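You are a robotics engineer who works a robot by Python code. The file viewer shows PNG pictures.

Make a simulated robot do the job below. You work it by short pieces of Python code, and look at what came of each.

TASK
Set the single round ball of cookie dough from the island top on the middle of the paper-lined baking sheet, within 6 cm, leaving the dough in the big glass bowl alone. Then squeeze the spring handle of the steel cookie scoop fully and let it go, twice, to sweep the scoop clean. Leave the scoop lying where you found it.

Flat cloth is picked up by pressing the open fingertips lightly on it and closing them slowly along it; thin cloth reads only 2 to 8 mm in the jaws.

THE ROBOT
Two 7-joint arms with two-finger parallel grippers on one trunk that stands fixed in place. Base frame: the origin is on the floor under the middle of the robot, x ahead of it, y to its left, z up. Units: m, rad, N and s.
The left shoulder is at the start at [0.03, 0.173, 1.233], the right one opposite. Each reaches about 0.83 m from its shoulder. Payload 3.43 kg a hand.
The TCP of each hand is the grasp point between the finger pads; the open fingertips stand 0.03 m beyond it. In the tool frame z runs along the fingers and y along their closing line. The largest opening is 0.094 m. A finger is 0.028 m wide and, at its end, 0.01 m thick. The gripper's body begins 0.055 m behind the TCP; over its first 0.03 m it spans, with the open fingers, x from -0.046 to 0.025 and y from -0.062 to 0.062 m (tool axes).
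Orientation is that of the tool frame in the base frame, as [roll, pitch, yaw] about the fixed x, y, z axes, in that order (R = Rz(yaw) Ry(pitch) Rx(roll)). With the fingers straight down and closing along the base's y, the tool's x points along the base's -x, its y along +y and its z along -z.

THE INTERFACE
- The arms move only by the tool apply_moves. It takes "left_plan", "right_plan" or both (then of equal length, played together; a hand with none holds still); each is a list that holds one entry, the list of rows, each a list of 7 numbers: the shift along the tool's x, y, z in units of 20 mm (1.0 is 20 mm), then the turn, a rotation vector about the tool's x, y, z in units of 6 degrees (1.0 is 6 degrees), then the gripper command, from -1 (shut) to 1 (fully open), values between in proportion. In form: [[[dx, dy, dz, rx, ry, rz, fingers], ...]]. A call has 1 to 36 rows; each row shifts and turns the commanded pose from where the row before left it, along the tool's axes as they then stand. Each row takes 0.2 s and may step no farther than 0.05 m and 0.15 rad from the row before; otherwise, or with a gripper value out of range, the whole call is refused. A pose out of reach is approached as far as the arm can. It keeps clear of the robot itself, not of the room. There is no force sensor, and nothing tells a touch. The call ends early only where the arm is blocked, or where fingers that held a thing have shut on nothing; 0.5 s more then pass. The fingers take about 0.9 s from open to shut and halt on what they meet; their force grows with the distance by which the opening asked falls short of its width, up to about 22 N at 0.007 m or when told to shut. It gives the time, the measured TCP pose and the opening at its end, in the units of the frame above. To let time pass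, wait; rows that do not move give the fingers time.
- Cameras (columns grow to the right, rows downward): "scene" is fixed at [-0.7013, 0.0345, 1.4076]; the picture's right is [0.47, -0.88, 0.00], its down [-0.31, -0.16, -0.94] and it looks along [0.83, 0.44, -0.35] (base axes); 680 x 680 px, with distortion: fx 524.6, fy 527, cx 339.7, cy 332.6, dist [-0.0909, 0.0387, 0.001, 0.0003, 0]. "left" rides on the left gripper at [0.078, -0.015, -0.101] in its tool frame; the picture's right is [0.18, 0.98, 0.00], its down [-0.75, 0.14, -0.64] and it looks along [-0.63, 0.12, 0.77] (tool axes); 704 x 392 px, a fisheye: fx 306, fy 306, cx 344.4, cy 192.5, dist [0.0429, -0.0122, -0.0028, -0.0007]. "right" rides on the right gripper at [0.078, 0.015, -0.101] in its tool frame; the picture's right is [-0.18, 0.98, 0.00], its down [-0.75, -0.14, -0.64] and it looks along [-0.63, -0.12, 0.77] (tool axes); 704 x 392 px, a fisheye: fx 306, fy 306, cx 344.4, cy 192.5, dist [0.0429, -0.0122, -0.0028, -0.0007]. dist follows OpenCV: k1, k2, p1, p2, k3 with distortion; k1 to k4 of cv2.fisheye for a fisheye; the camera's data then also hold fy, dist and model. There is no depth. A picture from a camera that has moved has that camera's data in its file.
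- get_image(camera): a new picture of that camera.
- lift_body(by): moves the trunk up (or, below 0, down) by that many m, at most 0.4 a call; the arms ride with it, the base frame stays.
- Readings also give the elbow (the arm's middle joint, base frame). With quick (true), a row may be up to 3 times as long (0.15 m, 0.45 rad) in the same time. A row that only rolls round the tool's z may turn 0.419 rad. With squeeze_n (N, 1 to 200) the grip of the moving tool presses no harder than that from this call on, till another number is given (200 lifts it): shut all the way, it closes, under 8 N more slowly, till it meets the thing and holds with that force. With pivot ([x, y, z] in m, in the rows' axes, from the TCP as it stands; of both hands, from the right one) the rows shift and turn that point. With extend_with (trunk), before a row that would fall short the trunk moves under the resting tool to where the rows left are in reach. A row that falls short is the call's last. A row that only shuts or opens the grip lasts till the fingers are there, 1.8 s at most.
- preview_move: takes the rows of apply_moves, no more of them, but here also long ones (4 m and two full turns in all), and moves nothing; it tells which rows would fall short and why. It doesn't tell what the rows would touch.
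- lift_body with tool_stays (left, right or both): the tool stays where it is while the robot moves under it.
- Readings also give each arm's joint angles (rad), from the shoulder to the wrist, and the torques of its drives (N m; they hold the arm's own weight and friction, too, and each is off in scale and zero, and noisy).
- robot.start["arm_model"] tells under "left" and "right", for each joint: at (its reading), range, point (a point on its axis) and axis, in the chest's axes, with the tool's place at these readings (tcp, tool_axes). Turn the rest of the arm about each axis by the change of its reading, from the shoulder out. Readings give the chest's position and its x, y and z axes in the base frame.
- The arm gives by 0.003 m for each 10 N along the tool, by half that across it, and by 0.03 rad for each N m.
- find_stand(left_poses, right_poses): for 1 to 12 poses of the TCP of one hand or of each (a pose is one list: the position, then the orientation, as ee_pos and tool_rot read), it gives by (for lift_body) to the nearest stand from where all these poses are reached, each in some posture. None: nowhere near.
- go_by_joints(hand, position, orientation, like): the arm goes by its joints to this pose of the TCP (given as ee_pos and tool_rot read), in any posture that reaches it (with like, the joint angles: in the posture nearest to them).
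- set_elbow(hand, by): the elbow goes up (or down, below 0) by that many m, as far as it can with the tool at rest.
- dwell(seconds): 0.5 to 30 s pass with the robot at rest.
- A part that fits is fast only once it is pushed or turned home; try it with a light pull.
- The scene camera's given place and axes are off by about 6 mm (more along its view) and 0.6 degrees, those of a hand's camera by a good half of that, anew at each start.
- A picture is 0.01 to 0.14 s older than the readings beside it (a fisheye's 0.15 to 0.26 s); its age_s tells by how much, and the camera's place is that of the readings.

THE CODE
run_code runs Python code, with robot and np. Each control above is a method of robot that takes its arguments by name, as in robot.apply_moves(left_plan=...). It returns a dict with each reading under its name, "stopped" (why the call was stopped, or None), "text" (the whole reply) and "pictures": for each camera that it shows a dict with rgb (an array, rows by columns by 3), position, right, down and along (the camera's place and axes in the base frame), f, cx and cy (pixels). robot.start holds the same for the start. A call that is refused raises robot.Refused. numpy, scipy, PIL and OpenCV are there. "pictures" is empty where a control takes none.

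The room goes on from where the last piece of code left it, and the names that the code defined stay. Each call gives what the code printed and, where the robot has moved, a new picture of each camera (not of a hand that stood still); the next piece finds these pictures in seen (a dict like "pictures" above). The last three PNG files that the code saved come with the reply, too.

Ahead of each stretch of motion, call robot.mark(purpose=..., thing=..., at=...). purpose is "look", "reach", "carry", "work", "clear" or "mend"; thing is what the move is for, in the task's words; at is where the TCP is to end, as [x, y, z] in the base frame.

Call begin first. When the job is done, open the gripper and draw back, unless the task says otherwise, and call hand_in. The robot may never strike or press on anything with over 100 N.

Request:
begin()

```text
The code runs in /workdir/runs/start0.
time: 0.0
left_ee_pos: [0.3177, 0.4682, 1.2262]
left_tool_rot: [-3.141, 0.001, 3.14]
left_width: 0.0939
left_joint angles: [0.623, 0.07, -0.003, 1.728, -0.309, 1.15, -0.527]
left_joint torques: [-1.72, -10.32, 1.69, -7.0, 0.04, -0.02, -0.05]
left_elbow: [0.0782, 0.3162, 1.5199]
right_ee_pos: [0.4206, 0.0841, 1.1963]
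right_tool_rot: [3.141, 0.001, -3.141]
right_width: 0.094
right_joint angles: [-0.761, 0.705, -0.162, 1.524, -0.195, 1.134, 0.73]
right_joint torques: [-4.02, -14.0, 1.24, -5.69, 0.03, -0.11, 0.03]
right_elbow: [0.2033, -0.1002, 1.4963]
trunk travel left (down, up): [-0.35, 0.06]
chest position: [0.0003, -0.0003, 1.2326]
chest axes: [[1.0, 0.0, 0.0], [0.0, 1.0, 0.0], [0.0, 0.0, 1.0]]
at 0 s; pictures: scene, right, left
```

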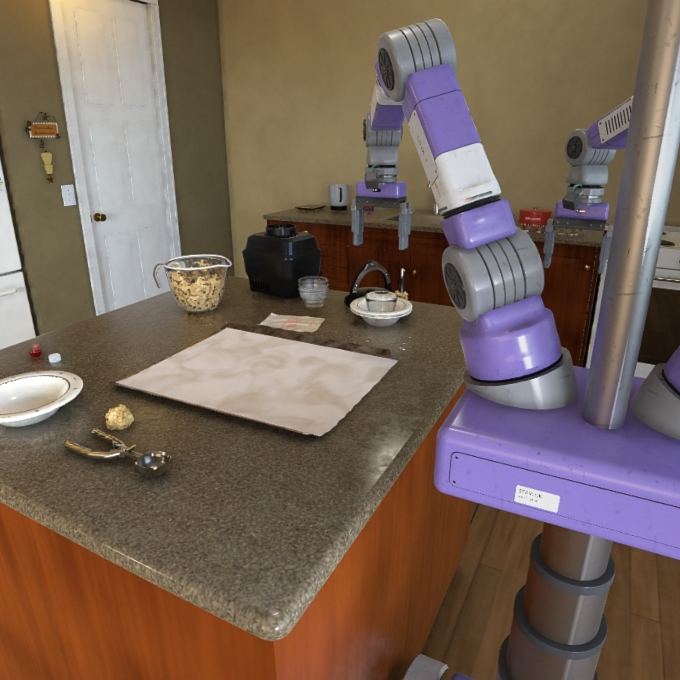

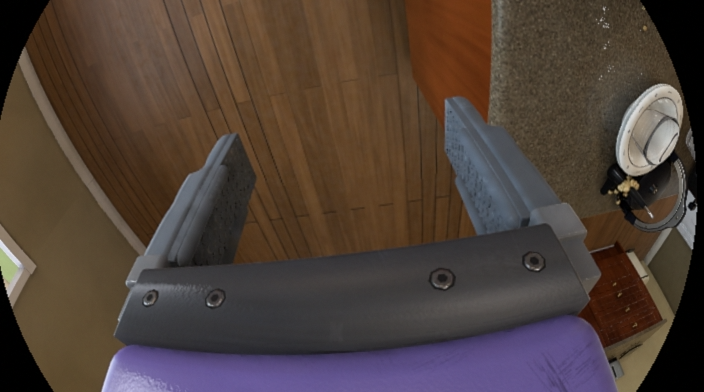

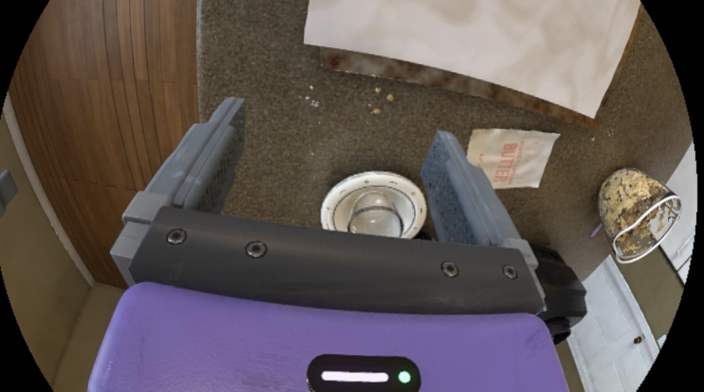

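```python
import cv2, json
from PIL import Image
s=robot.start
print(s.keys())
for k,v in s['pictures'].items():
    print(k,{a:(b if a!='rgb' else b.shape) for a,b in v.items()})
print(s['arm_model'])
im=s['pictures']['scene']['rgb']
Image.fromarray(im[370:510,30:230]).resize((1200,840),Image.BICUBIC).save('a.png')
Image.fromarray(im[230:680,0:480]).resize((1200,1125),Image.BICUBIC).save('b.png')
```

```text
dict_keys(['stopped', 'text', 'time', 'left_ee_pos', 'left_tool_rot', 'left_width', 'left_joint angles', 'left_joint torques', 'left_elbow', 'right_ee_pos', 'right_tool_rot', 'right_width', 'right_joint angles', 'right_joint torques', 'right_elbow', 'trunk travel left (down, up)', 'chest position', 'chest axes', 'pictures', 'arm_model'])
scene {'position': array([-0.7013,  0.0345,  1.4076]), 'right': array([ 0.4666, -0.8845,  0.    ]), 'down': array([-0.3097, -0.1633, -0.9367]), 'along': array([ 0.8285,  0.437 , -0.3501]), 'f': 524.6, 'cx': 339.7, 'cy': 332.6, 'fy': 527.0, 'dist': array([-0.0909,  0.0387,  0.001 ,  0.0003,  0.    ]), 'model': 'radial', 'age_s': 0.122, 'rgb': (680, 680, 3)}
right {'position': array([0.344 , 0.0987, 1.2991]), 'right': array([ 1.839e-01,  9.830e-01, -6.000e-04]), 'down': array([ 0.7532, -0.1405,  0.6425]), 'along': array([ 0.6315, -0.1187, -0.7662]), 'f': 306.0, 'cx': 344.4, 'cy': 192.5, 'fy': 306.0, 'dist': array([ 0.0429, -0.0122, -0.0028, -0.0007]), 'model': 'fisheye', 'age_s': 0.239, 'rgb': (392, 704, 3)}
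left {'position': array([0.2405, 0.4514, 1.3268]), 'right': array([-0.1849,  0.9827,  0.002 ]), 'down': array([0.7536, 0.1405, 0.6422]), 'along': array([ 0.6308,  0.1203, -0.7666]), 'f': 306.0, 'cx': 344.4, 'cy': 192.5, 'fy': 306.0, 'dist': array([ 0.0429, -0.0122, -0.0028, -0.0007]), 'model': 'fisheye', 'age_s': 0.178, 'rgb': (392, 704, 3)}
{'left': {'at': [0.62326, 0.06981, -0.00314, 1.72857, -0.30892, 1.1507, -0.52691], 'range': [[-2.25147, 2.25147], [-1.46608, 2.05949], [-2.56563, 2.56563], [0.03491, 2.56563], [-2.86234, 2.86234], [-2.00713, 2.00713], [-3.00197, 3.00197]], 'point': [[0.03, 0.1192, -0.1485], [0.03, 0.1734, 0.0], [0.0355, 0.2102, 0.0893], [0.0769, 0.3147, 0.2882], [0.1586, 0.3747, 0.2802], [0.3183, 0.4676, 0.1977], [0.3183, 0.4676, 0.1277]], 'axis': [[0.0, 0.3429, 0.9394], [-0.5837, 0.7628, -0.2784], [-0.0566, -0.3803, -0.9231], [-0.5862, 0.7611, -0.2776], [-0.7892, -0.4591, 0.4078], [-0.5028, 0.8644, 0.0], [0.0, 0.0, 1.0]], 'slides': [False, False, False, False, False, False, False], 'tcp': [0.3183, 0.4676, -0.0073], 'tool_axes': [[-1.0, 0.0, 0.0], [0.0, 1.0, 0.0], [0.0, 0.0, -1.0]]}, 'right': {'at': [-0.76166, 0.70581, -0.16144, 1.52455, -0.19548, 1.13411, 0.72972], 'range': [[-2.25147, 2.25147], [-1.46608, 2.05949], [-2.56563, 2.56563], [0.03491, 2.56563], [-2.86234, 2.86234], [-2.00713, 2.00713], [-3.00197, 3.00197]], 'point': [[0.03, -0.1192, -0.1485], [0.03, -0.1734, 0.0], [0.0754, -0.158, 0.084], [0.2046, -0.1008, 0.2635], [0.2845, -0.0386, 0.2548], [0.4212, 0.0836, 0.1692], [0.4212, 0.0836, 0.0992]], 'axis': [[0.0, 0.3429, -0.9394], [-0.6901, 0.6798, 0.2482], [0.4694, 0.1595, 0.8684], [-0.5926, 0.786, 0.1759], [0.6756, 0.604, -0.4229], [-0.6665, 0.7455, -0.0001], [0.0001, 0.0, -1.0]], 'slides': [False, False, False, False, False, False, False],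 'tcp': [0.4212, 0.0836, -0.0358], 'tool_axes': [[-1.0, 0.0001, -0.0001], [0.0001, 1.0, 0.0], [0.0001, 0.0, -1.0]]}}
at 0 s; pictures: a.png, b.png
```

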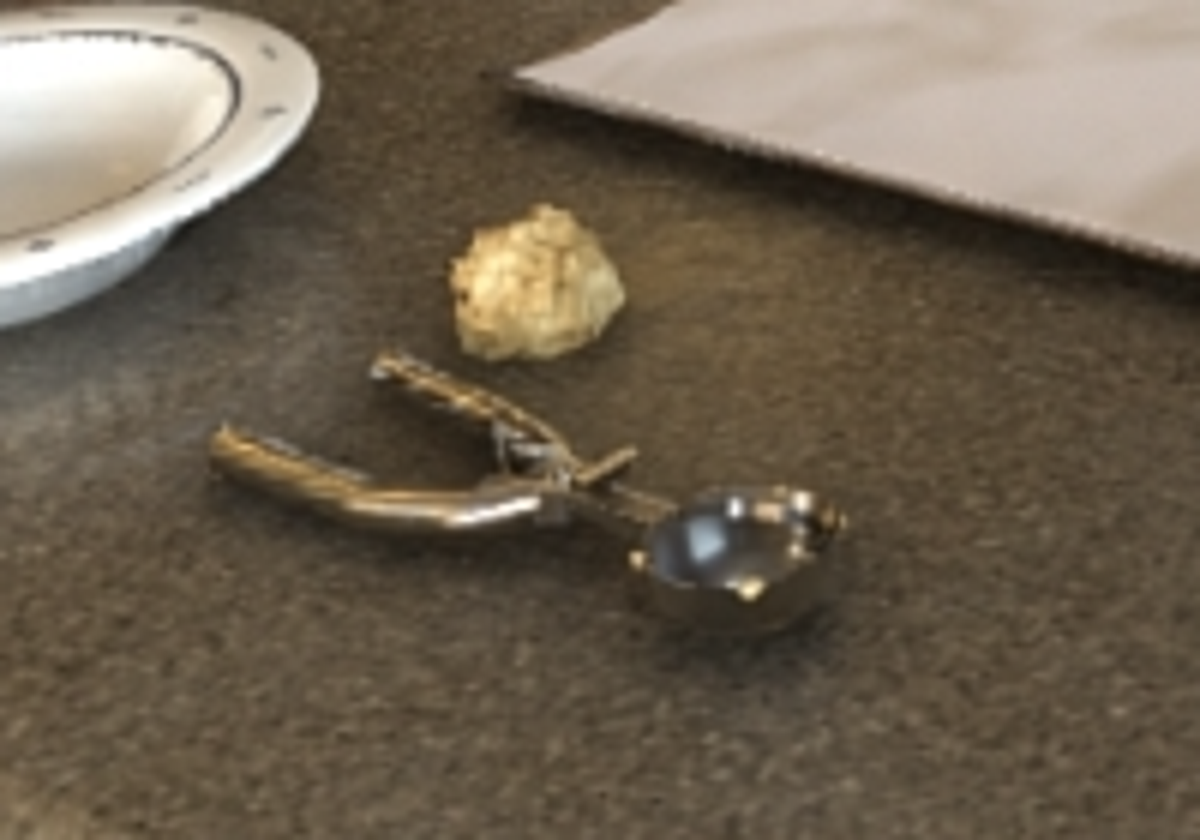

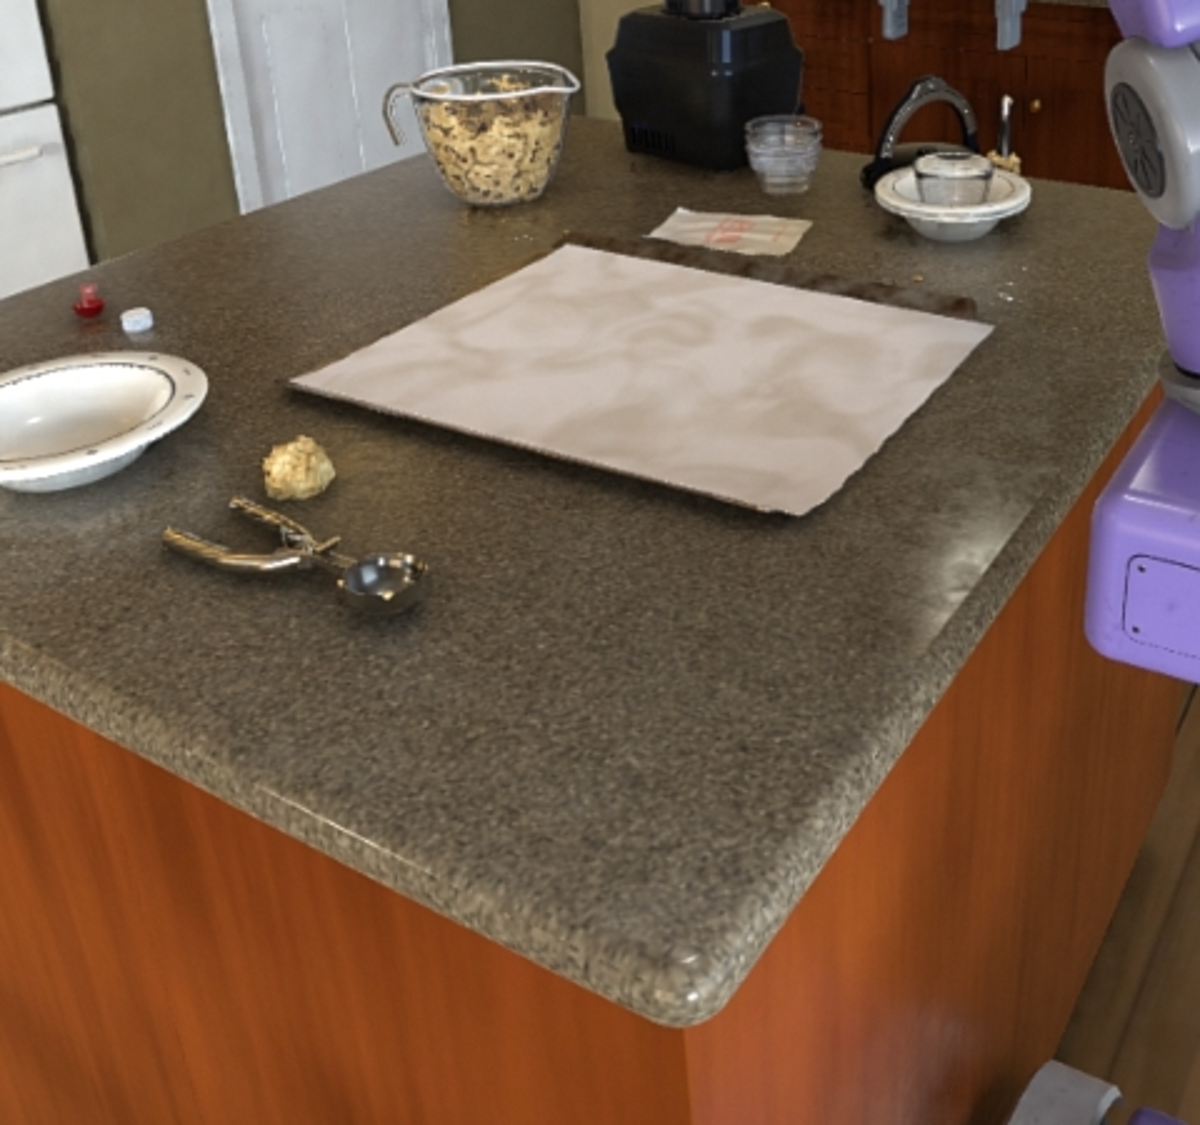

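```python
from scipy.spatial.transform import Rotation as Rot, Slerp
np.set_printoptions(precision=4,suppress=True)
def Kof(c): return np.array([[c['f'],0,c['cx']],[0,c['fy'],c['cy']],[0,0,1.]])
def ray(c,uv):
    p=np.array([[uv]],float)
    if c['model']=='fisheye': n=cv2.fisheye.undistortPoints(p,Kof(c),np.array(c['dist']))[0,0]
    else: n=cv2.undistortPoints(p,Kof(c),np.array(c['dist']))[0,0]
    d=n[0]*c['right']+n[1]*c['down']+c['along']; return np.array(c['position']),d/np.linalg.norm(d)
def onz(c,uv,z):
    o,d=ray(c,uv); return o+d*(z-o[2])/d[2]
def proj(c,P):
    P=np.atleast_2d(P)-c['position']; Q=np.stack([P@c['right'],P@c['down'],P@c['along']],1)
    if c['model']=='fisheye': return cv2.fisheye.projectPoints(Q[None],np.zeros(3),np.zeros(3),Kof(c),np.array(c['dist']))[0].reshape(-1,2)
    return cv2.projectPoints(Q,np.zeros(3),np.zeros(3),Kof(c),np.array(c['dist']))[0].reshape(-1,2)
def tri(*obs):
    A=np.zeros((3,3));b=np.zeros(3);R=[]
    for c,uv in obs:
        o,d=ray(c,uv);M=np.eye(3)-np.outer(d,d);A+=M;b+=M@o;R.append((o,M))
    p=np.linalg.solve(A,b);return p,[round(float(np.linalg.norm(M@(p-o))),4) for o,M in R]
S0=s['pictures']['scene'];L0=s['pictures']['left']
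print(tri((S0,(397.5,360.5)),(L0,(304.5,43.5))))
print(tri((S0,(227,327.5)),(L0,(594,118))))
print(tri((S0,(325,318.5)),(L0,(496,189))))
print(tri((S0,(315,332)),(L0,(472,129))))
print(tri((S0,(258,324.5)),(L0,(560,134))))
for z in (0.90,0.92,0.94):
    print(z)
    for n,uv in dict(ball=(119.5,425),h1=(66,445),h2=(93,432),bowl=(153,463),piv=(124,452),c1=(227,327),c2=(397,361),c3=(320,436),c4=(116,383),corner=(275,625)).items(): print(n,onz(S0,uv,z))
Image.fromarray(L0['rgb'][0:250,280:704]).resize((1272,750),Image.BICUBIC).save('a.png')
```

```text
(array([0.3307, 0.4237, 0.932 ]), [0.0058, 0.0058])
(array([0.3225, 0.9137, 0.9282]), [0.0029, 0.0029])
(array([0.4965, 0.7373, 0.9452]), [0.0256, 0.0256])
(array([0.4074, 0.6878, 0.9272]), [0.0043, 0.0043])
(array([0.3713, 0.848 , 0.9335]), [0.0013, 0.0013])
0.9
ball [-0.1379  0.806   0.9   ]
h1 [-0.234   0.8351  0.9   ]
h2 [-0.1801  0.8295  0.9   ]
bowl [-0.1967  0.6552  0.9   ]
piv [-0.1978  0.7249  0.9   ]
c1 [0.3901 0.9743 0.9   ]
c2 [0.3919 0.4545 0.9   ]
c3 [0.011  0.4507 0.9   ]
c4 [-0.0152  0.9607  0.9   ]
corner [-0.3603  0.2967  0.9   ]
0.92
ball [-0.1601  0.7756  0.92  ]
h1 [-0.2524  0.8035  0.92  ]
h2 [-0.2006  0.7982  0.92  ]
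bowl [-0.2166  0.6308  0.92  ]
piv [-0.2176  0.6977  0.92  ]
c1 [0.3471 0.9373 0.92  ]
c2 [0.3488 0.4379 0.92  ]
c3 [-0.0171  0.4343  0.92  ]
c4 [-0.0422  0.9242  0.92  ]
corner [-0.3737  0.2864  0.92  ]
0.94
ball [-0.1823  0.7452  0.94  ]
h1 [-0.2708  0.772   0.94  ]
h2 [-0.2212  0.7669  0.94  ]
bowl [-0.2365  0.6063  0.94  ]
piv [-0.2375  0.6705  0.94  ]
c1 [0.3041 0.9002 0.94  ]
c2 [0.3058 0.4214 0.94  ]
c3 [-0.0451  0.4179  0.94  ]
c4 [-0.0692  0.8877  0.94  ]
corner [-0.3872  0.276   0.94  ]
at 0 s; pictures: a.png
```

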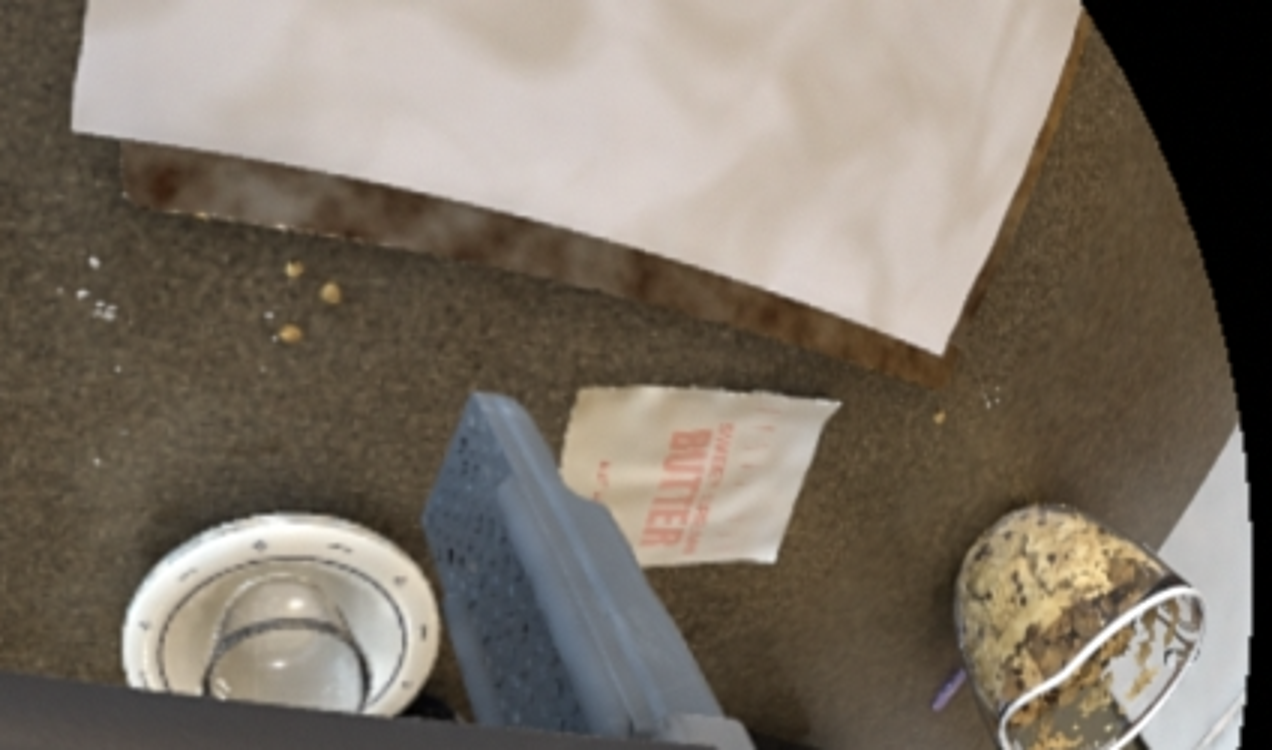

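```python
last=s
def pose(r=None):
    r=r or last
    return np.array(r['left_ee_pos']),Rot.from_euler('xyz',r['left_tool_rot'])
def down(yaw_deg=0):
    return Rot.from_euler('z',yaw_deg,degrees=True)*Rot.from_matrix(np.diag([-1.,1,-1]))
def rows_from(poses,grips,start=None):
    p,R=start or pose(); rows=[]
    for (q,Q),g in zip(poses,grips):
        rows.append([*(R.inv().apply(q-p)/0.02),*((R.inv()*Q).as_rotvec()/np.radians(6)),float(g)]);p,R=np.array(q),Q
    return [[[float(x) for x in r] for r in rows]]
def ease(n):
    t=np.arange(1,n+1)/n
    return 0.35*t+0.65*(3*t*t-2*t**3)
def line(q,Q,g,step=0.035,n=None,ctrl=(),g0=None,start=None):
    p,R=start or pose(); q=np.array(q,float)
    pts=[p]+[np.array(c,float) for c in ctrl]+[q]
    def bez(t):
        a=list(pts)
        while len(a)>1: a=[(1-t)*u+t*v for u,v in zip(a,a[1:])]
        return a[0]
    T=np.linspace(0,1,200);C=np.array([bez(t) for t in T]);L=np.r_[0,np.cumsum(np.linalg.norm(np.diff(C,axis=0),axis=1))]
    ang=(R.inv()*Q).magnitude()
    n=n or max(2,int(np.ceil(max(L[-1]/step,ang/0.105))))
    sl=Slerp([0,1],Rot.concatenate([R,Q]));e=np.clip(ease(n),0,1)
    ps=[(bez(np.interp(u*L[-1],L,T)),sl(u)) for u in e]
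    gs=[g]*n if g0 is None else [g0+(g-g0)*u for u in e]
    return rows_from(ps,gs,(p,R))
def gw(w): return float(np.clip(w/0.094*2-1,-1,1))
def go(plan,**k):
    global last
    last=robot.apply_moves(left_plan=plan,**k)
    print({a:last[a] for a in ('stopped','time','left_ee_pos','left_tool_rot','left_width','left_joint angles','left_joint torques','left_elbow','chest position')})
    return last
print(onz(S0,(119.5,417.5),0.942))
pl=line([-0.165,0.755,1.08],down(0),1,ctrl=[[-0.1,0.72,1.22]])
print(len(pl[0]),robot.preview_move(left_plan=pl)['text'])
def P6(p,R): return [*map(float,p),*map(float,R.as_euler('xyz'))]
print(robot.find_stand(left_poses=[P6([-0.165,0.755,0.95],down(0)),P6([0.15,0.68,0.95],down(0)),P6([-0.23,0.76,0.95],down(90))])['text'])
```

```text
[-0.1663  0.7634  0.942 ]
18 every row is in reach
by: None
at 0 s; pictures: scene
```

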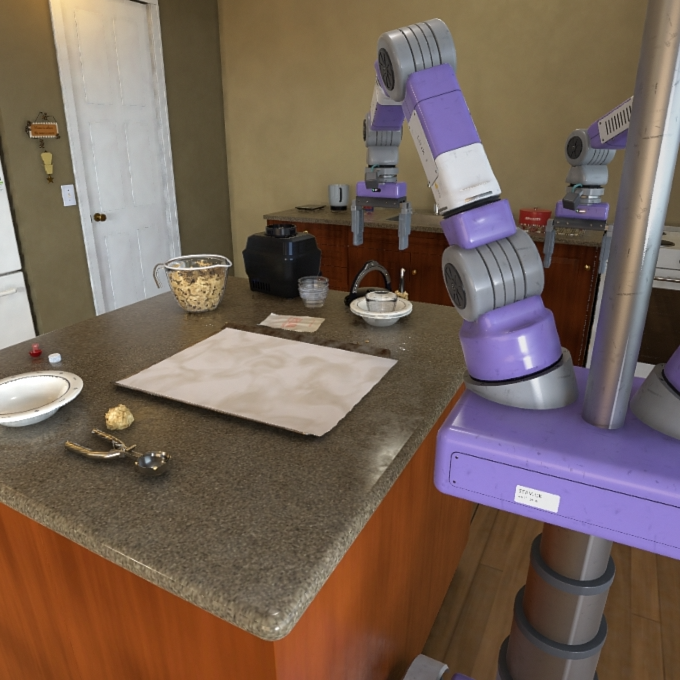

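```python
for p,y in (([-0.165,0.76,0.95],0),([-0.165,0.76,0.95],45),([0.15,0.68,0.96],0),([-0.23,0.76,0.95],90),([-0.23,0.74,0.955],90)):
    print(p,y,robot.find_stand(left_poses=[P6(p,down(y))])['text'])
    pl=line(p,down(y),1,ctrl=[[p[0],p[1],1.22]])
    print(len(pl[0]),robot.preview_move(left_plan=pl)['text'])
```

```text
[-0.165, 0.76, 0.95] 0 by: None
20 every row is in reach
[-0.165, 0.76, 0.95] 45 by: None
20 every row is in reach
[0.15, 0.68, 0.96] 0 by: 0.0
13 every row is in reach
[-0.23, 0.76, 0.95] 90 by: None
22 left hand would fall short: row 19, 20 (row 19: the arm is stretched; short by 0.03 m and 0.07 rad; no clear posture reaches the last pose from here; it does with the tool turned by [0.367, 0.367, 0.0] rad about the base axes; with extend_with the robot looks for a place from which the rows are in reach)
[-0.23, 0.74, 0.955] 90 by: None
22 every row is in reach
at 0 s; pictures: scene
```

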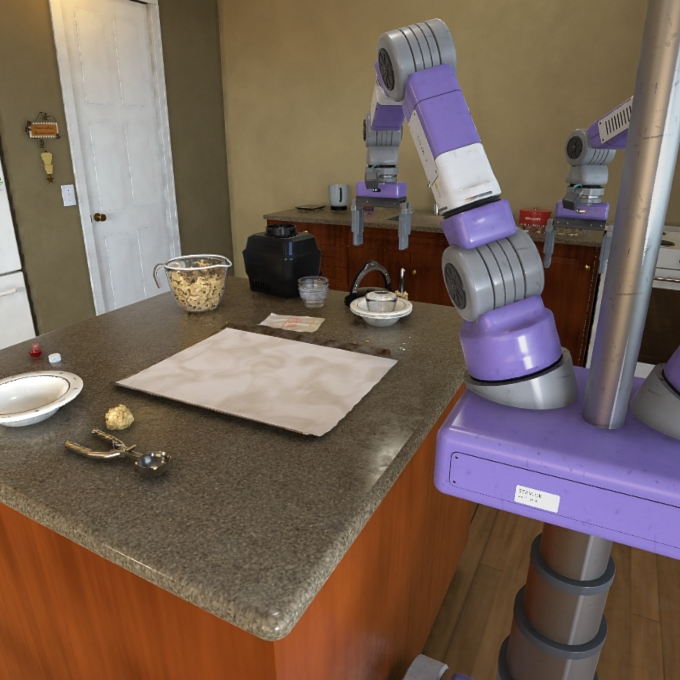

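```python
def ori(yaw,tilt):  # tilt>0: fingers lean toward the yaw direction
    return Rot.from_euler('z',yaw,degrees=True)*Rot.from_euler('y',-tilt,degrees=True)*down(0)
Rb=ori(-10,-18);print(Rb.as_matrix())
print(robot.preview_move(left_plan=line([-0.166,0.763,0.95],Rb,1,ctrl=[[-0.14,0.75,1.22]]))['text'])
print(robot.preview_move(left_plan=line([-0.23,0.77,0.95],ori(90,22),1,ctrl=[[-0.2,0.72,1.22]]))['text'])
tgt=[-0.14,0.757,1.05]
pl=line(tgt,Rb,1,ctrl=[[-0.08,0.72,1.22]])
t=robot.preview_move(left_plan=pl)['text'];print(t)
if 'every row' in t:
    robot.mark(purpose='reach',thing='ball of cookie dough',at=tgt)
    go(pl)
```

```text
[[-0.9366  0.1736 -0.3043]
 [ 0.1651  0.9848  0.0537]
 [ 0.309   0.     -0.9511]]
every row is in reach
every row is in reach
every row is in reach
{'stopped': None, 'time': 4.1, 'left_ee_pos': [-0.1403, 0.7555, 1.0518], 'left_tool_rot': [-3.141, -0.312, 2.967], 'left_width': 0.0939, 'left_joint angles': [1.578, 0.766, -0.415, 0.974, 0.096, 0.979, -1.97], 'left_joint torques': [1.79, -17.71, -4.2, -6.48, -0.26, -0.4, -0.07], 'left_elbow': [0.0119, 0.4786, 1.3452], 'chest position': [0.0002, -0.0002, 1.2326]}
at 4 s; pictures: scene, left
```

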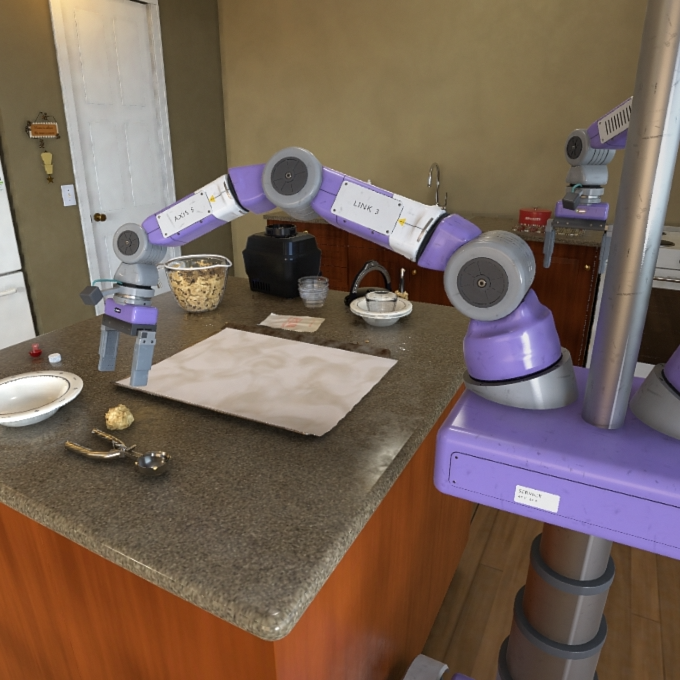

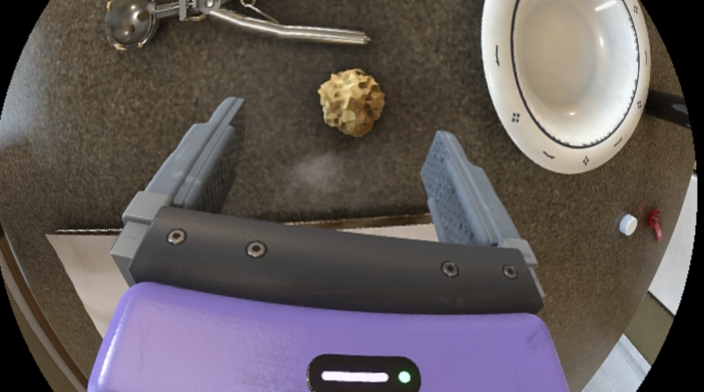

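```python
L1=seen['left'];S1=seen['scene'];print({a:b for a,b in L1.items() if a!='rgb'})
print('ball',tri((S0,(119.5,417.3)),(L1,(351.5,102))))
print('h2',tri((S0,(93,431.3)),(L1,(368,39))))
print('bowl',tri((S0,(153,459.5)),(L1,(130,19))))
print('cap',tri((S0,(54.5,357.5)),(L1,(627.5,224))))
print('c3',tri((S0,(320,436)),(L1,(47,235))))
print('red',tri((S0,(35,351)),(L1,(655,220))))
Image.fromarray(L1['rgb'][0:160,90:410]).resize((1280,640),Image.BICUBIC).save('a.png')
im=cv2.resize(S1['rgb'][300:490,40:230],None,fx=6,fy=6,interpolation=cv2.INTER_CUBIC)
p,R=pose()
for sy in (-1,1):
  for sx in (-1,1):
    for t in (0.047,0.057):
        u=proj(S1,p+R.apply([sx*0.014,sy*t,0.03]))[0]
        cv2.circle(im,(int((u[0]-40+.5)*6),int((u[1]-300+.5)*6)),3,(255,0,0),-1)
Image.fromarray(im).save('b.png')
for sy in (-1,1):
  for sx in (-1,1): print(proj(L1,p+R.apply([sx*0.014,sy*0.047,0.03])))
```

```text
{'position': array([-0.1863,  0.7469,  1.17  ]), 'right': array([-0.0005,  0.9985,  0.0549]), 'down': array([ 0.9261, -0.0202,  0.3766]), 'along': array([ 0.3772,  0.051 , -0.9247]), 'f': 306.0, 'cx': 344.4, 'cy': 192.5, 'fy': 306.0, 'dist': array([ 0.0429, -0.0122, -0.0028, -0.0007]), 'model': 'fisheye', 'age_s': 0.182}
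ball (array([-0.1652,  0.7647,  0.9415]), [0.0, 0.0])
h2 (array([-0.2131,  0.7777,  0.934 ]), [0.0005, 0.0005])
bowl (array([-0.2426,  0.5972,  0.9531]), [0.0002, 0.0002])
cap (array([-0.0356,  1.1417,  0.9318]), [0.0016, 0.0016])
c3 (array([-0.0487,  0.4156,  0.943 ]), [0.0004, 0.0004])
red (array([-0.0362,  1.2186,  0.9337]), [0.0009, 0.0009])
[[254.0542 159.0102]]
[[255.1448 109.9124]]
[[427.6888 185.0632]]
[[446.1167 142.0081]]
at 4 s; pictures: a.png, b.png
```

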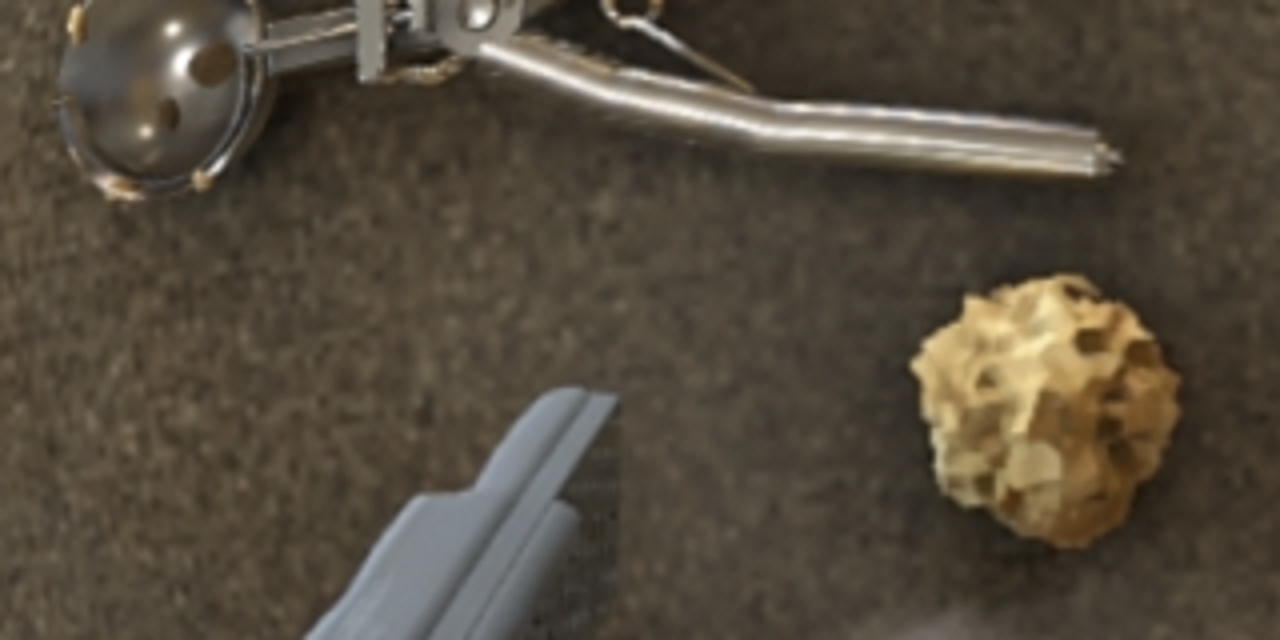

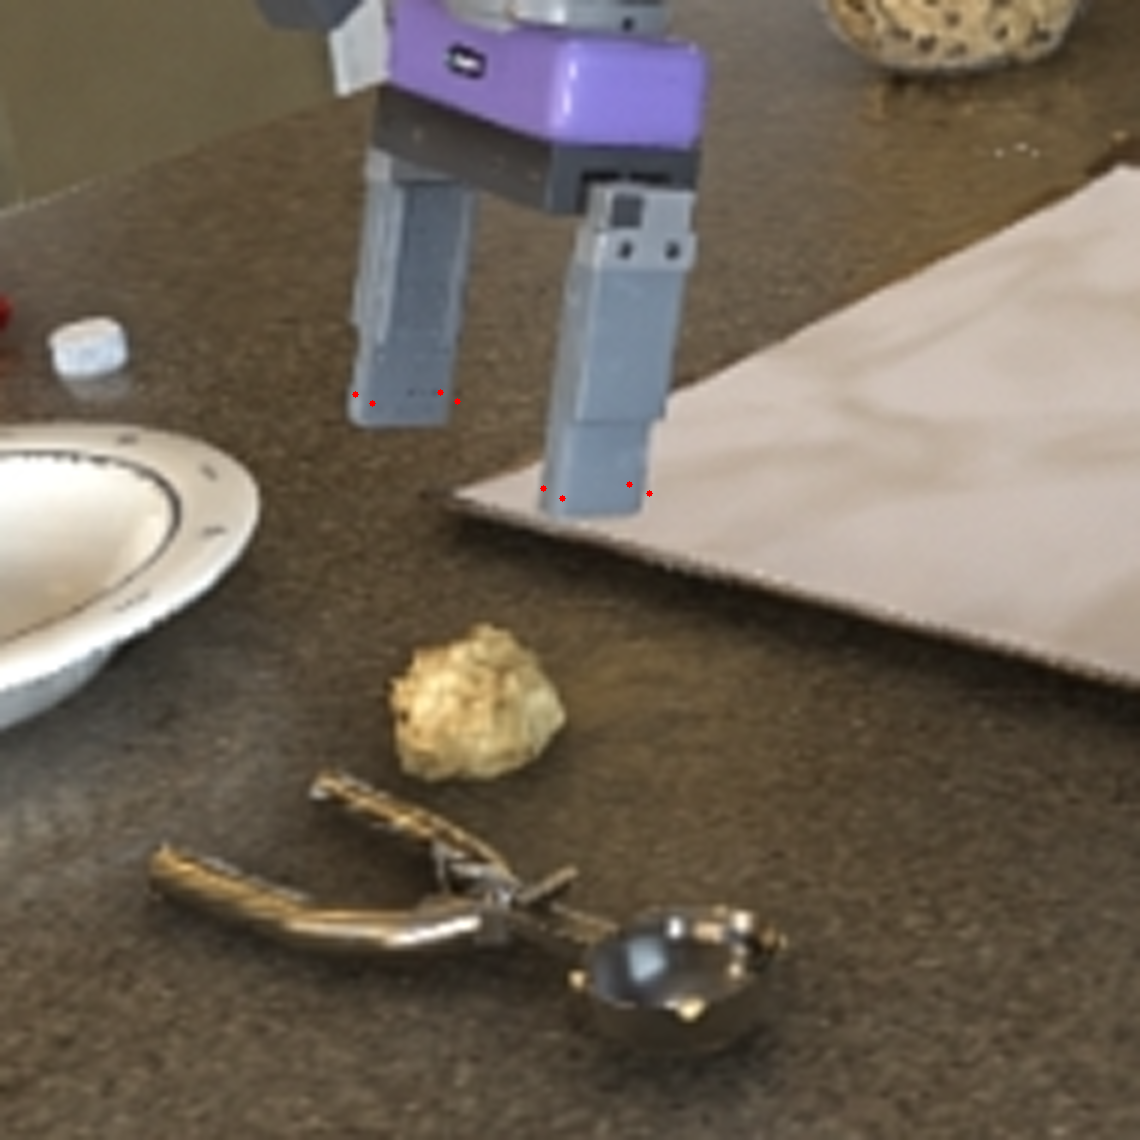

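```python
def zoom(c,x0,y0,x1,y1,k,name=None,pts=(),grid=10,gamma=1.0):
    im=c['rgb'][y0:y1,x0:x1]
    im=(255*(im/255.)**gamma).astype(np.uint8)
    im=cv2.resize(im,None,fx=k,fy=k,interpolation=cv2.INTER_CUBIC)
    for x in range(-(-x0//grid)*grid,x1,grid):
        X=int((x-x0+.5)*k);cv2.line(im,(X,0),(X,10),(0,255,0),1);cv2.putText(im,str(x),(X-12,24),0,0.4,(0,255,0),1)
    for y in range(-(-y0//grid)*grid,y1,grid):
        Y=int((y-y0+.5)*k);cv2.line(im,(0,Y),(10,Y),(0,255,0),1);cv2.putText(im,str(y),(12,Y+4),0,0.4,(0,255,0),1)
    for u in pts: cv2.circle(im,(int((u[0]-x0+.5)*k),int((u[1]-y0+.5)*k)),3,(255,0,0),-1)
    if name: Image.fromarray(im).save(name)
    return im
Image.fromarray(np.hstack([zoom(L0,190,80,270,220,7,gamma=.7),zoom(L0,405,100,485,240,7,gamma=.7)])).save('a.png')
Image.fromarray(np.hstack([zoom(S0,340,190,420,280,7,gamma=.7),zoom(S0,535,200,620,290,7,gamma=.7)])).save('b.png')
```

```text
at 4 s; pictures: a.png, b.png
```

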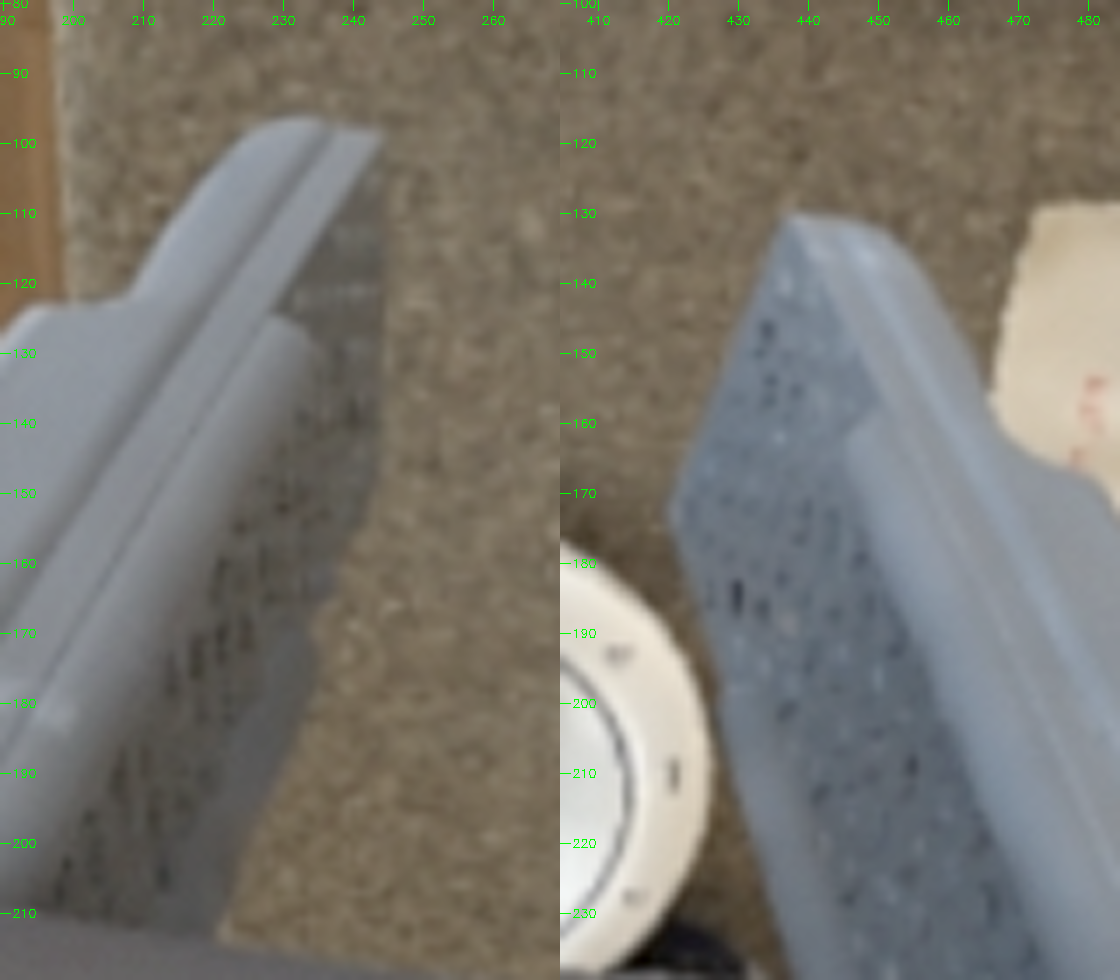

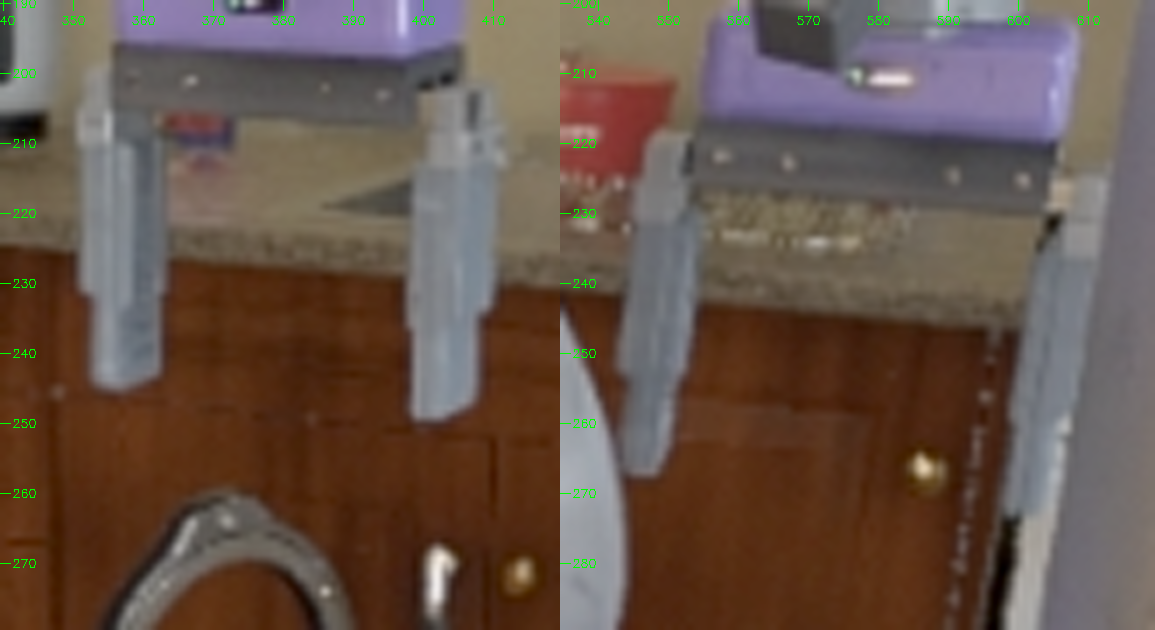

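```python
from scipy.optimize import least_squares
def corr(c,x):
    v=x[:6] if c['model']!='fisheye' else x[6:12]
    M=np.stack([c['right'],c['down'],c['along']],1); U,_,Vt=np.linalg.svd(M);M=U@Vt
    M2=M@Rot.from_rotvec(v[3:]).as_matrix()
    d=dict(c);d.update(position=np.array(c['position'])+M@v[:3],right=M2[:,0],down=M2[:,1],along=M2[:,2]);return d
r1=last
def tp(r,v,h='left'): return np.array(r[h+'_ee_pos'])+Rot.from_euler('xyz',r[h+'_tool_rot']).apply(v)
known=[]
for v,u in (((.014,-.047),(244.5,98.3)),((-.014,-.047),(243.5,148)),((.014,.047),(437,130)),((-.014,.047),(419.7,172.5))):
    known+=[(L0,tp(s,[*v,.03]),u,1.5),(L1,tp(r1,[*v,.03]),u,1.5)]
for v,u in (((.014,.057),(352.7,245)),((-.014,.047),(362.5,243.3)),((.014,-.047),(398.3,249.5)),((-.014,-.057),(408,247.7))): known.append((S0,tp(s,[*v,.03]),u,.8))
for v,u in (((.014,.057),(543.6,267)),((.014,-.047),(597.8,273))): known.append((S0,tp(s,[*v,.03],'right'),u,.8))
for v,u in (((.014,.057),(97.7,368.8)),((-.014,.047),(114.3,370.2)),((.014,-.047),(129.2,384.2)),((-.014,-.057),(146.3,385))): known.append((S0,tp(r1,[*v,.03]),u,.8))
tracks=dict(ball=[(S0,(119.5,417.3)),(L1,(351.5,102))],h2=[(S0,(93,431.3)),(L1,(368,39))],bowl=[(S0,(153,459.5)),(L1,(130,19))],cap=[(S0,(54.5,357.5)),(L1,(627.5,224))],c3=[(S0,(320,436)),(L1,(47,235))],
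 c2=[(S0,(397.5,360)),(L0,(304,43.3))],c1=[(S0,(226.5,327.2)),(L0,(594,118))],b1=[(S0,(315,332)),(L0,(472.5,129))],b2=[(S0,(258,324.5)),(L0,(560,133.5))],crumb=[(S0,(367,341)),(L0,(389.7,97.3))])
def ba(verbose=True):
    names=list(tracks)
    x0=np.r_[np.zeros(12),np.concatenate([tri(*tracks[n])[0] for n in names])]
    sig=np.r_[.005,.005,.009,[.008]*3,[.0035]*3,[.005]*3]
    def f(x):
        r=[x[:12]/sig];cache={}
        def C(c):
            if id(c) not in cache: cache[id(c)]=corr(c,x)
            return cache[id(c)]
        for c,P,u,sg in known: r.append((proj(C(c),P)[0]-u)/sg)
        for i,n in enumerate(names):
            for c,u in tracks[n]: r.append((proj(C(c),x[12+3*i:15+3*i])[0]-u)/1.0)
        return np.concatenate(r)
    o=least_squares(f,x0,loss='soft_l1',f_scale=1.5,x_scale=0.003)
    x=o.x
    if verbose:
        print(x[:12]);print('known res',np.round(o.fun[12:12+2*len(known)],1))
        for i,n in enumerate(names): print(n,x[12+3*i:15+3*i],[np.round(proj(corr(c,x),x[12+3*i:15+3*i])[0]-u,1).tolist() for c,u in tracks[n]])
    return x[:12],{n:x[12+3*i:15+3*i] for i,n in enumerate(names)}
X,PT=ba()
print(onz(corr(S0,X),(116,382.5),PT['c3'][2]))
```

```text
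[-0.0008  0.0005 -0.0055  0.0049  0.0052  0.0061  0.0046  0.0044  0.0016
 -0.003   0.0024  0.0006]
known res [ 0.3 -1.8 -0.   0.8  0.5 -1.6  0.4  1.  -0.4 -1.4  0.3  0.9 -0.7 -0.2
 -0.1  2.2  0.4 -0.3  0.3 -0.4 -0.2 -0.6 -0.7 -0.7  0.1  0.8  0.4  0.7
 -0.2  0.2  0.2 -0.4 -0.3  0.1  0.4 -0. ]
ball [-0.1598  0.7696  0.944 ] [[-0.7, 0.1], [-0.2, 0.2]]
h2 [-0.2072  0.7824  0.9364] [[0.3, 0.0], [0.1, -0.1]]
bowl [-0.237   0.6022  0.9531] [[-0.1, 0.0], [-0.0, 0.0]]
cap [-0.0369  1.1283  0.9443] [[1.0, 0.6], [0.7, -0.1]]
c3 [-0.0414  0.4173  0.9413] [[-0.1, 0.2], [-0.1, 0.1]]
c2 [0.3374 0.4248 0.9344] [[0.7, -0.1], [0.4, -0.1]]
c1 [0.3252 0.91   0.9379] [[0.6, 0.6], [0.6, 0.1]]
b1 [0.4102 0.6875 0.9352] [[-0.2, -0.1], [-0.1, -0.0]]
b2 [0.3721 0.8435 0.9442] [[-0.5, -0.4], [-0.4, -0.1]]
crumb [0.3883 0.5465 0.9422] [[-7.2, -0.1], [-0.9, 0.1]]
[-0.0564  0.8984  0.9413]
at 4 s; pictures: none, as the robot has not moved
```

```python
del tracks['crumb']
X,PT=ba(False);print(PT['ball'])
zt=Rb.apply([0,0,1]);G=PT['ball']-0.0215*zt
robot.mark(purpose='reach',thing='ball of cookie dough',at=G.tolist())
r2=go(line(G-0.03*zt,Rb,gw(0.078),n=4,g0=1))
```

```text
[-0.1598  0.7697  0.944 ]
{'stopped': None, 'time': 5.5, 'left_ee_pos': [-0.1442, 0.766, 0.9903], 'left_tool_rot': [3.135, -0.316, 2.969], 'left_width': 0.0782, 'left_joint angles': [1.606, 0.92, -0.396, 0.855, 0.11, 0.937, -1.943], 'left_joint torques': [2.36, -17.39, -3.68, -6.81, -0.22, -0.13, 0.07], 'left_elbow': [0.0051, 0.4894, 1.2958], 'chest position': [0.0003, -0.0005, 1.2326]}
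at 5 s; pictures: scene, left
```

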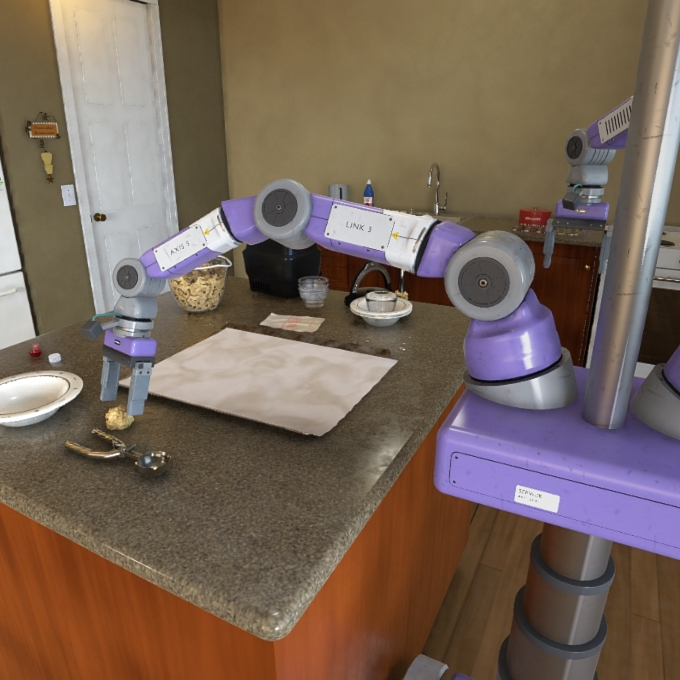

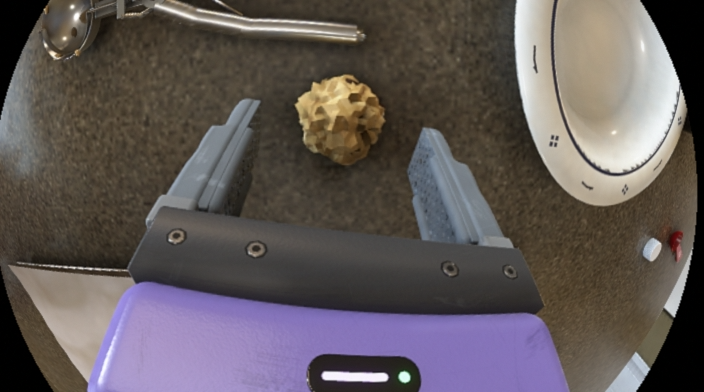

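```python
L2=seen['left'];S2=seen['scene']
def ortho(c,z,x0,x1,y0,y1,res=0.0007):
    xs=np.arange(x0,x1,res);ys=np.arange(y0,y1,res)
    XX,YY=np.meshgrid(xs,ys,indexing='ij')
    uv=proj(corr(c,X),np.stack([XX.ravel(),YY.ravel(),np.full(XX.size,z)],1)).reshape(*XX.shape,2).astype(np.float32)
    return cv2.remap(c['rgb'],uv[...,0],uv[...,1],cv2.INTER_CUBIC)
def hp(im):
    g=im.astype(np.float32).mean(2);return cv2.GaussianBlur(g,(0,0),1)-cv2.GaussianBlur(g,(0,0),5)
def sweep(a,b,box,zs=np.arange(0.90,0.96,0.001)):
    sc=[]
    for z in zs:
        A=hp(ortho(a,z,*box));B=hp(ortho(b,z,*box))
        m=cv2.matchTemplate(A,B[6:-6,6:-6],cv2.TM_CCOEFF_NORMED);sc.append((m[6,6],m.max(),np.unravel_index(m.argmax(),m.shape)))
    i=int(np.argmax([q[0] for q in sc]));j=int(np.argmax([q[1] for q in sc]))
    print(box,'z',round(zs[i],4),round(float(sc[i][0]),2),'free',round(zs[j],4),round(float(sc[j][1]),2),[int(v)-6 for v in sc[j][2]])
for box in ((-.19,-.14,.58,.68),(-.215,-.15,.80,.87),(-.195,-.165,.58,.735),(-.16,-.09,.52,.62)): sweep(L1,L2,box)
tracks['ball'].append((L2,(340.5,119.5)));tracks['h2'].append((L2,(365,36)));tracks['cap'].append((L2,(651.5,249.5)));tracks['c3'].append((L2,(9,265)))
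X,PT=ba()
```

```text
(-0.19, -0.14, 0.58, 0.68) z 0.931 0.51 free 0.942 0.58 [0, -4]
(-0.215, -0.15, 0.8, 0.87) z 0.945 0.79 free 0.928 0.95 [-1, -2]
(-0.195, -0.165, 0.58, 0.735) z 0.93 0.76 free 0.929 0.79 [-1, 0]
(-0.16, -0.09, 0.52, 0.62) z 0.933 0.5 free 0.939 0.59 [0, -3]
[-0.0008  0.0013 -0.0057  0.0057  0.0051  0.0064  0.0039  0.0041  0.0017
 -0.0049  0.0063  0.0017]
known res [ 0.2 -1.8 -0.   0.8  0.4 -1.6  0.4  1.  -0.3 -1.4  0.3  0.9 -0.7 -0.2
 -0.1  2.2  0.4 -0.2  0.3 -0.3 -0.3 -0.5 -0.8 -0.7  0.   0.8  0.3  0.6
 -0.1  0.2  0.3 -0.4 -0.2  0.1  0.5  0. ]
ball [-0.1594  0.7706  0.9435] [[-0.8, 0.2], [0.8, 0.5], [-0.7, -0.1]]
h2 [-0.2064  0.7844  0.9354] [[0.0, 0.1], [2.3, 0.8], [-1.2, -0.6]]
bowl [-0.2367  0.6027  0.9526] [[-0.1, 0.0], [-0.0, 0.0]]
cap [-0.0347  1.1319  0.9436] [[1.0, 0.5], [0.3, 0.3], [0.3, -0.4]]
c3 [-0.0416  0.4175  0.9413] [[-0.2, 0.1], [-0.9, 0.3], [0.8, -0.2]]
c2 [0.338  0.4256 0.934 ] [[0.5, -0.1], [0.2, -0.1]]
c1 [0.3251 0.9109 0.9391] [[0.4, 0.4], [0.3, 0.1]]
b1 [0.4105 0.6886 0.9356] [[-0.5, -0.2], [-0.3, -0.0]]
b2 [0.3721 0.8445 0.9451] [[-0.8, -0.6], [-0.6, -0.1]]
at 5 s; pictures: none, as the robot has not moved
```

```python
G=PT['ball']-0.0225*zt;print(G)
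robot.mark(purpose='reach',thing='ball of cookie dough',at=G.tolist())
pl=line(G,Rb,gw(0.078),n=3);pl[0].append([0,0,0,0,0,0,-1])
r3=go(pl,squeeze_n=4)
```

```text
[-0.1525  0.7694  0.9649]
{'stopped': None, 'time': 9.5, 'left_ee_pos': [-0.1523, 0.7691, 0.9659], 'left_tool_rot': [-3.133, -0.319, 2.966], 'left_width': 0.0388, 'left_joint angles': [1.639, 1.011, -0.384, 0.749, 0.115, 0.962, -1.937], 'left_joint torques': [2.31, -18.01, -3.95, -6.2, -0.18, -0.17, -0.03], 'left_elbow': [-0.005, 0.4946, 1.2682], 'chest position': [0.0003, -0.0003, 1.2326]}
at 10 s; pictures: scene, left
```

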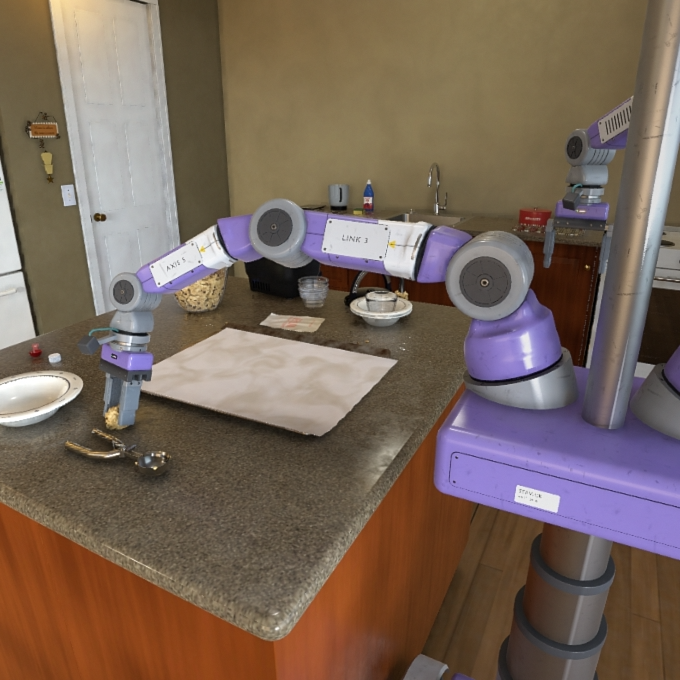

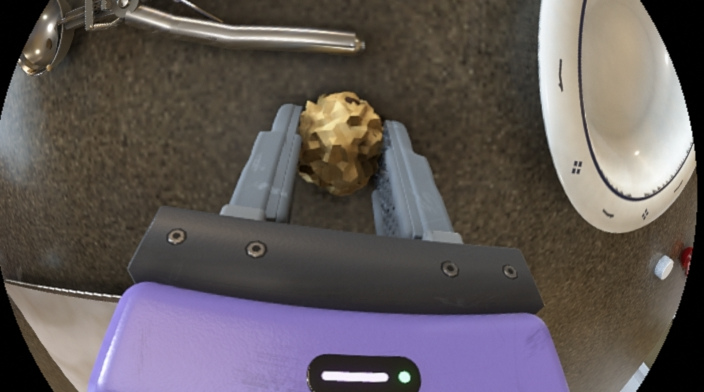

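```python
L3=seen['left']
Rp=ori(37,-18);B=np.array([0.15,0.672,PT['ball'][2]+0.008]);Gp=B-0.0225*Rp.apply([0,0,1])
p,R=pose()
H=Gp+[0,0,0.035]
pl=line(H,Rp,-1,step=0.028,ctrl=[p+[0,0,0.13],H+[-0.04,0.01,0.08]])
t=robot.preview_move(left_plan=pl)['text'];print(t,len(pl[0]))
if 'every row' in t:
    robot.mark(purpose='carry',thing='ball of cookie dough',at=Gp.tolist())
    r4=go(pl)
```

```text
every row is in reach 14
{'stopped': None, 'time': 12.8, 'left_ee_pos': [0.1555, 0.6771, 1.0085], 'left_tool_rot': [-3.141, -0.31, -2.498], 'left_width': 0.0344, 'left_joint angles': [0.974, 0.831, -0.552, 1.072, 0.129, 1.218, -0.696], 'left_joint torques': [-1.02, -16.3, -3.68, -6.44, -0.15, 0.33, -0.09], 'left_elbow': [0.1608, 0.4485, 1.3405], 'chest position': [0.0004, -0.0002, 1.2326]}
at 13 s; pictures: scene, left
```

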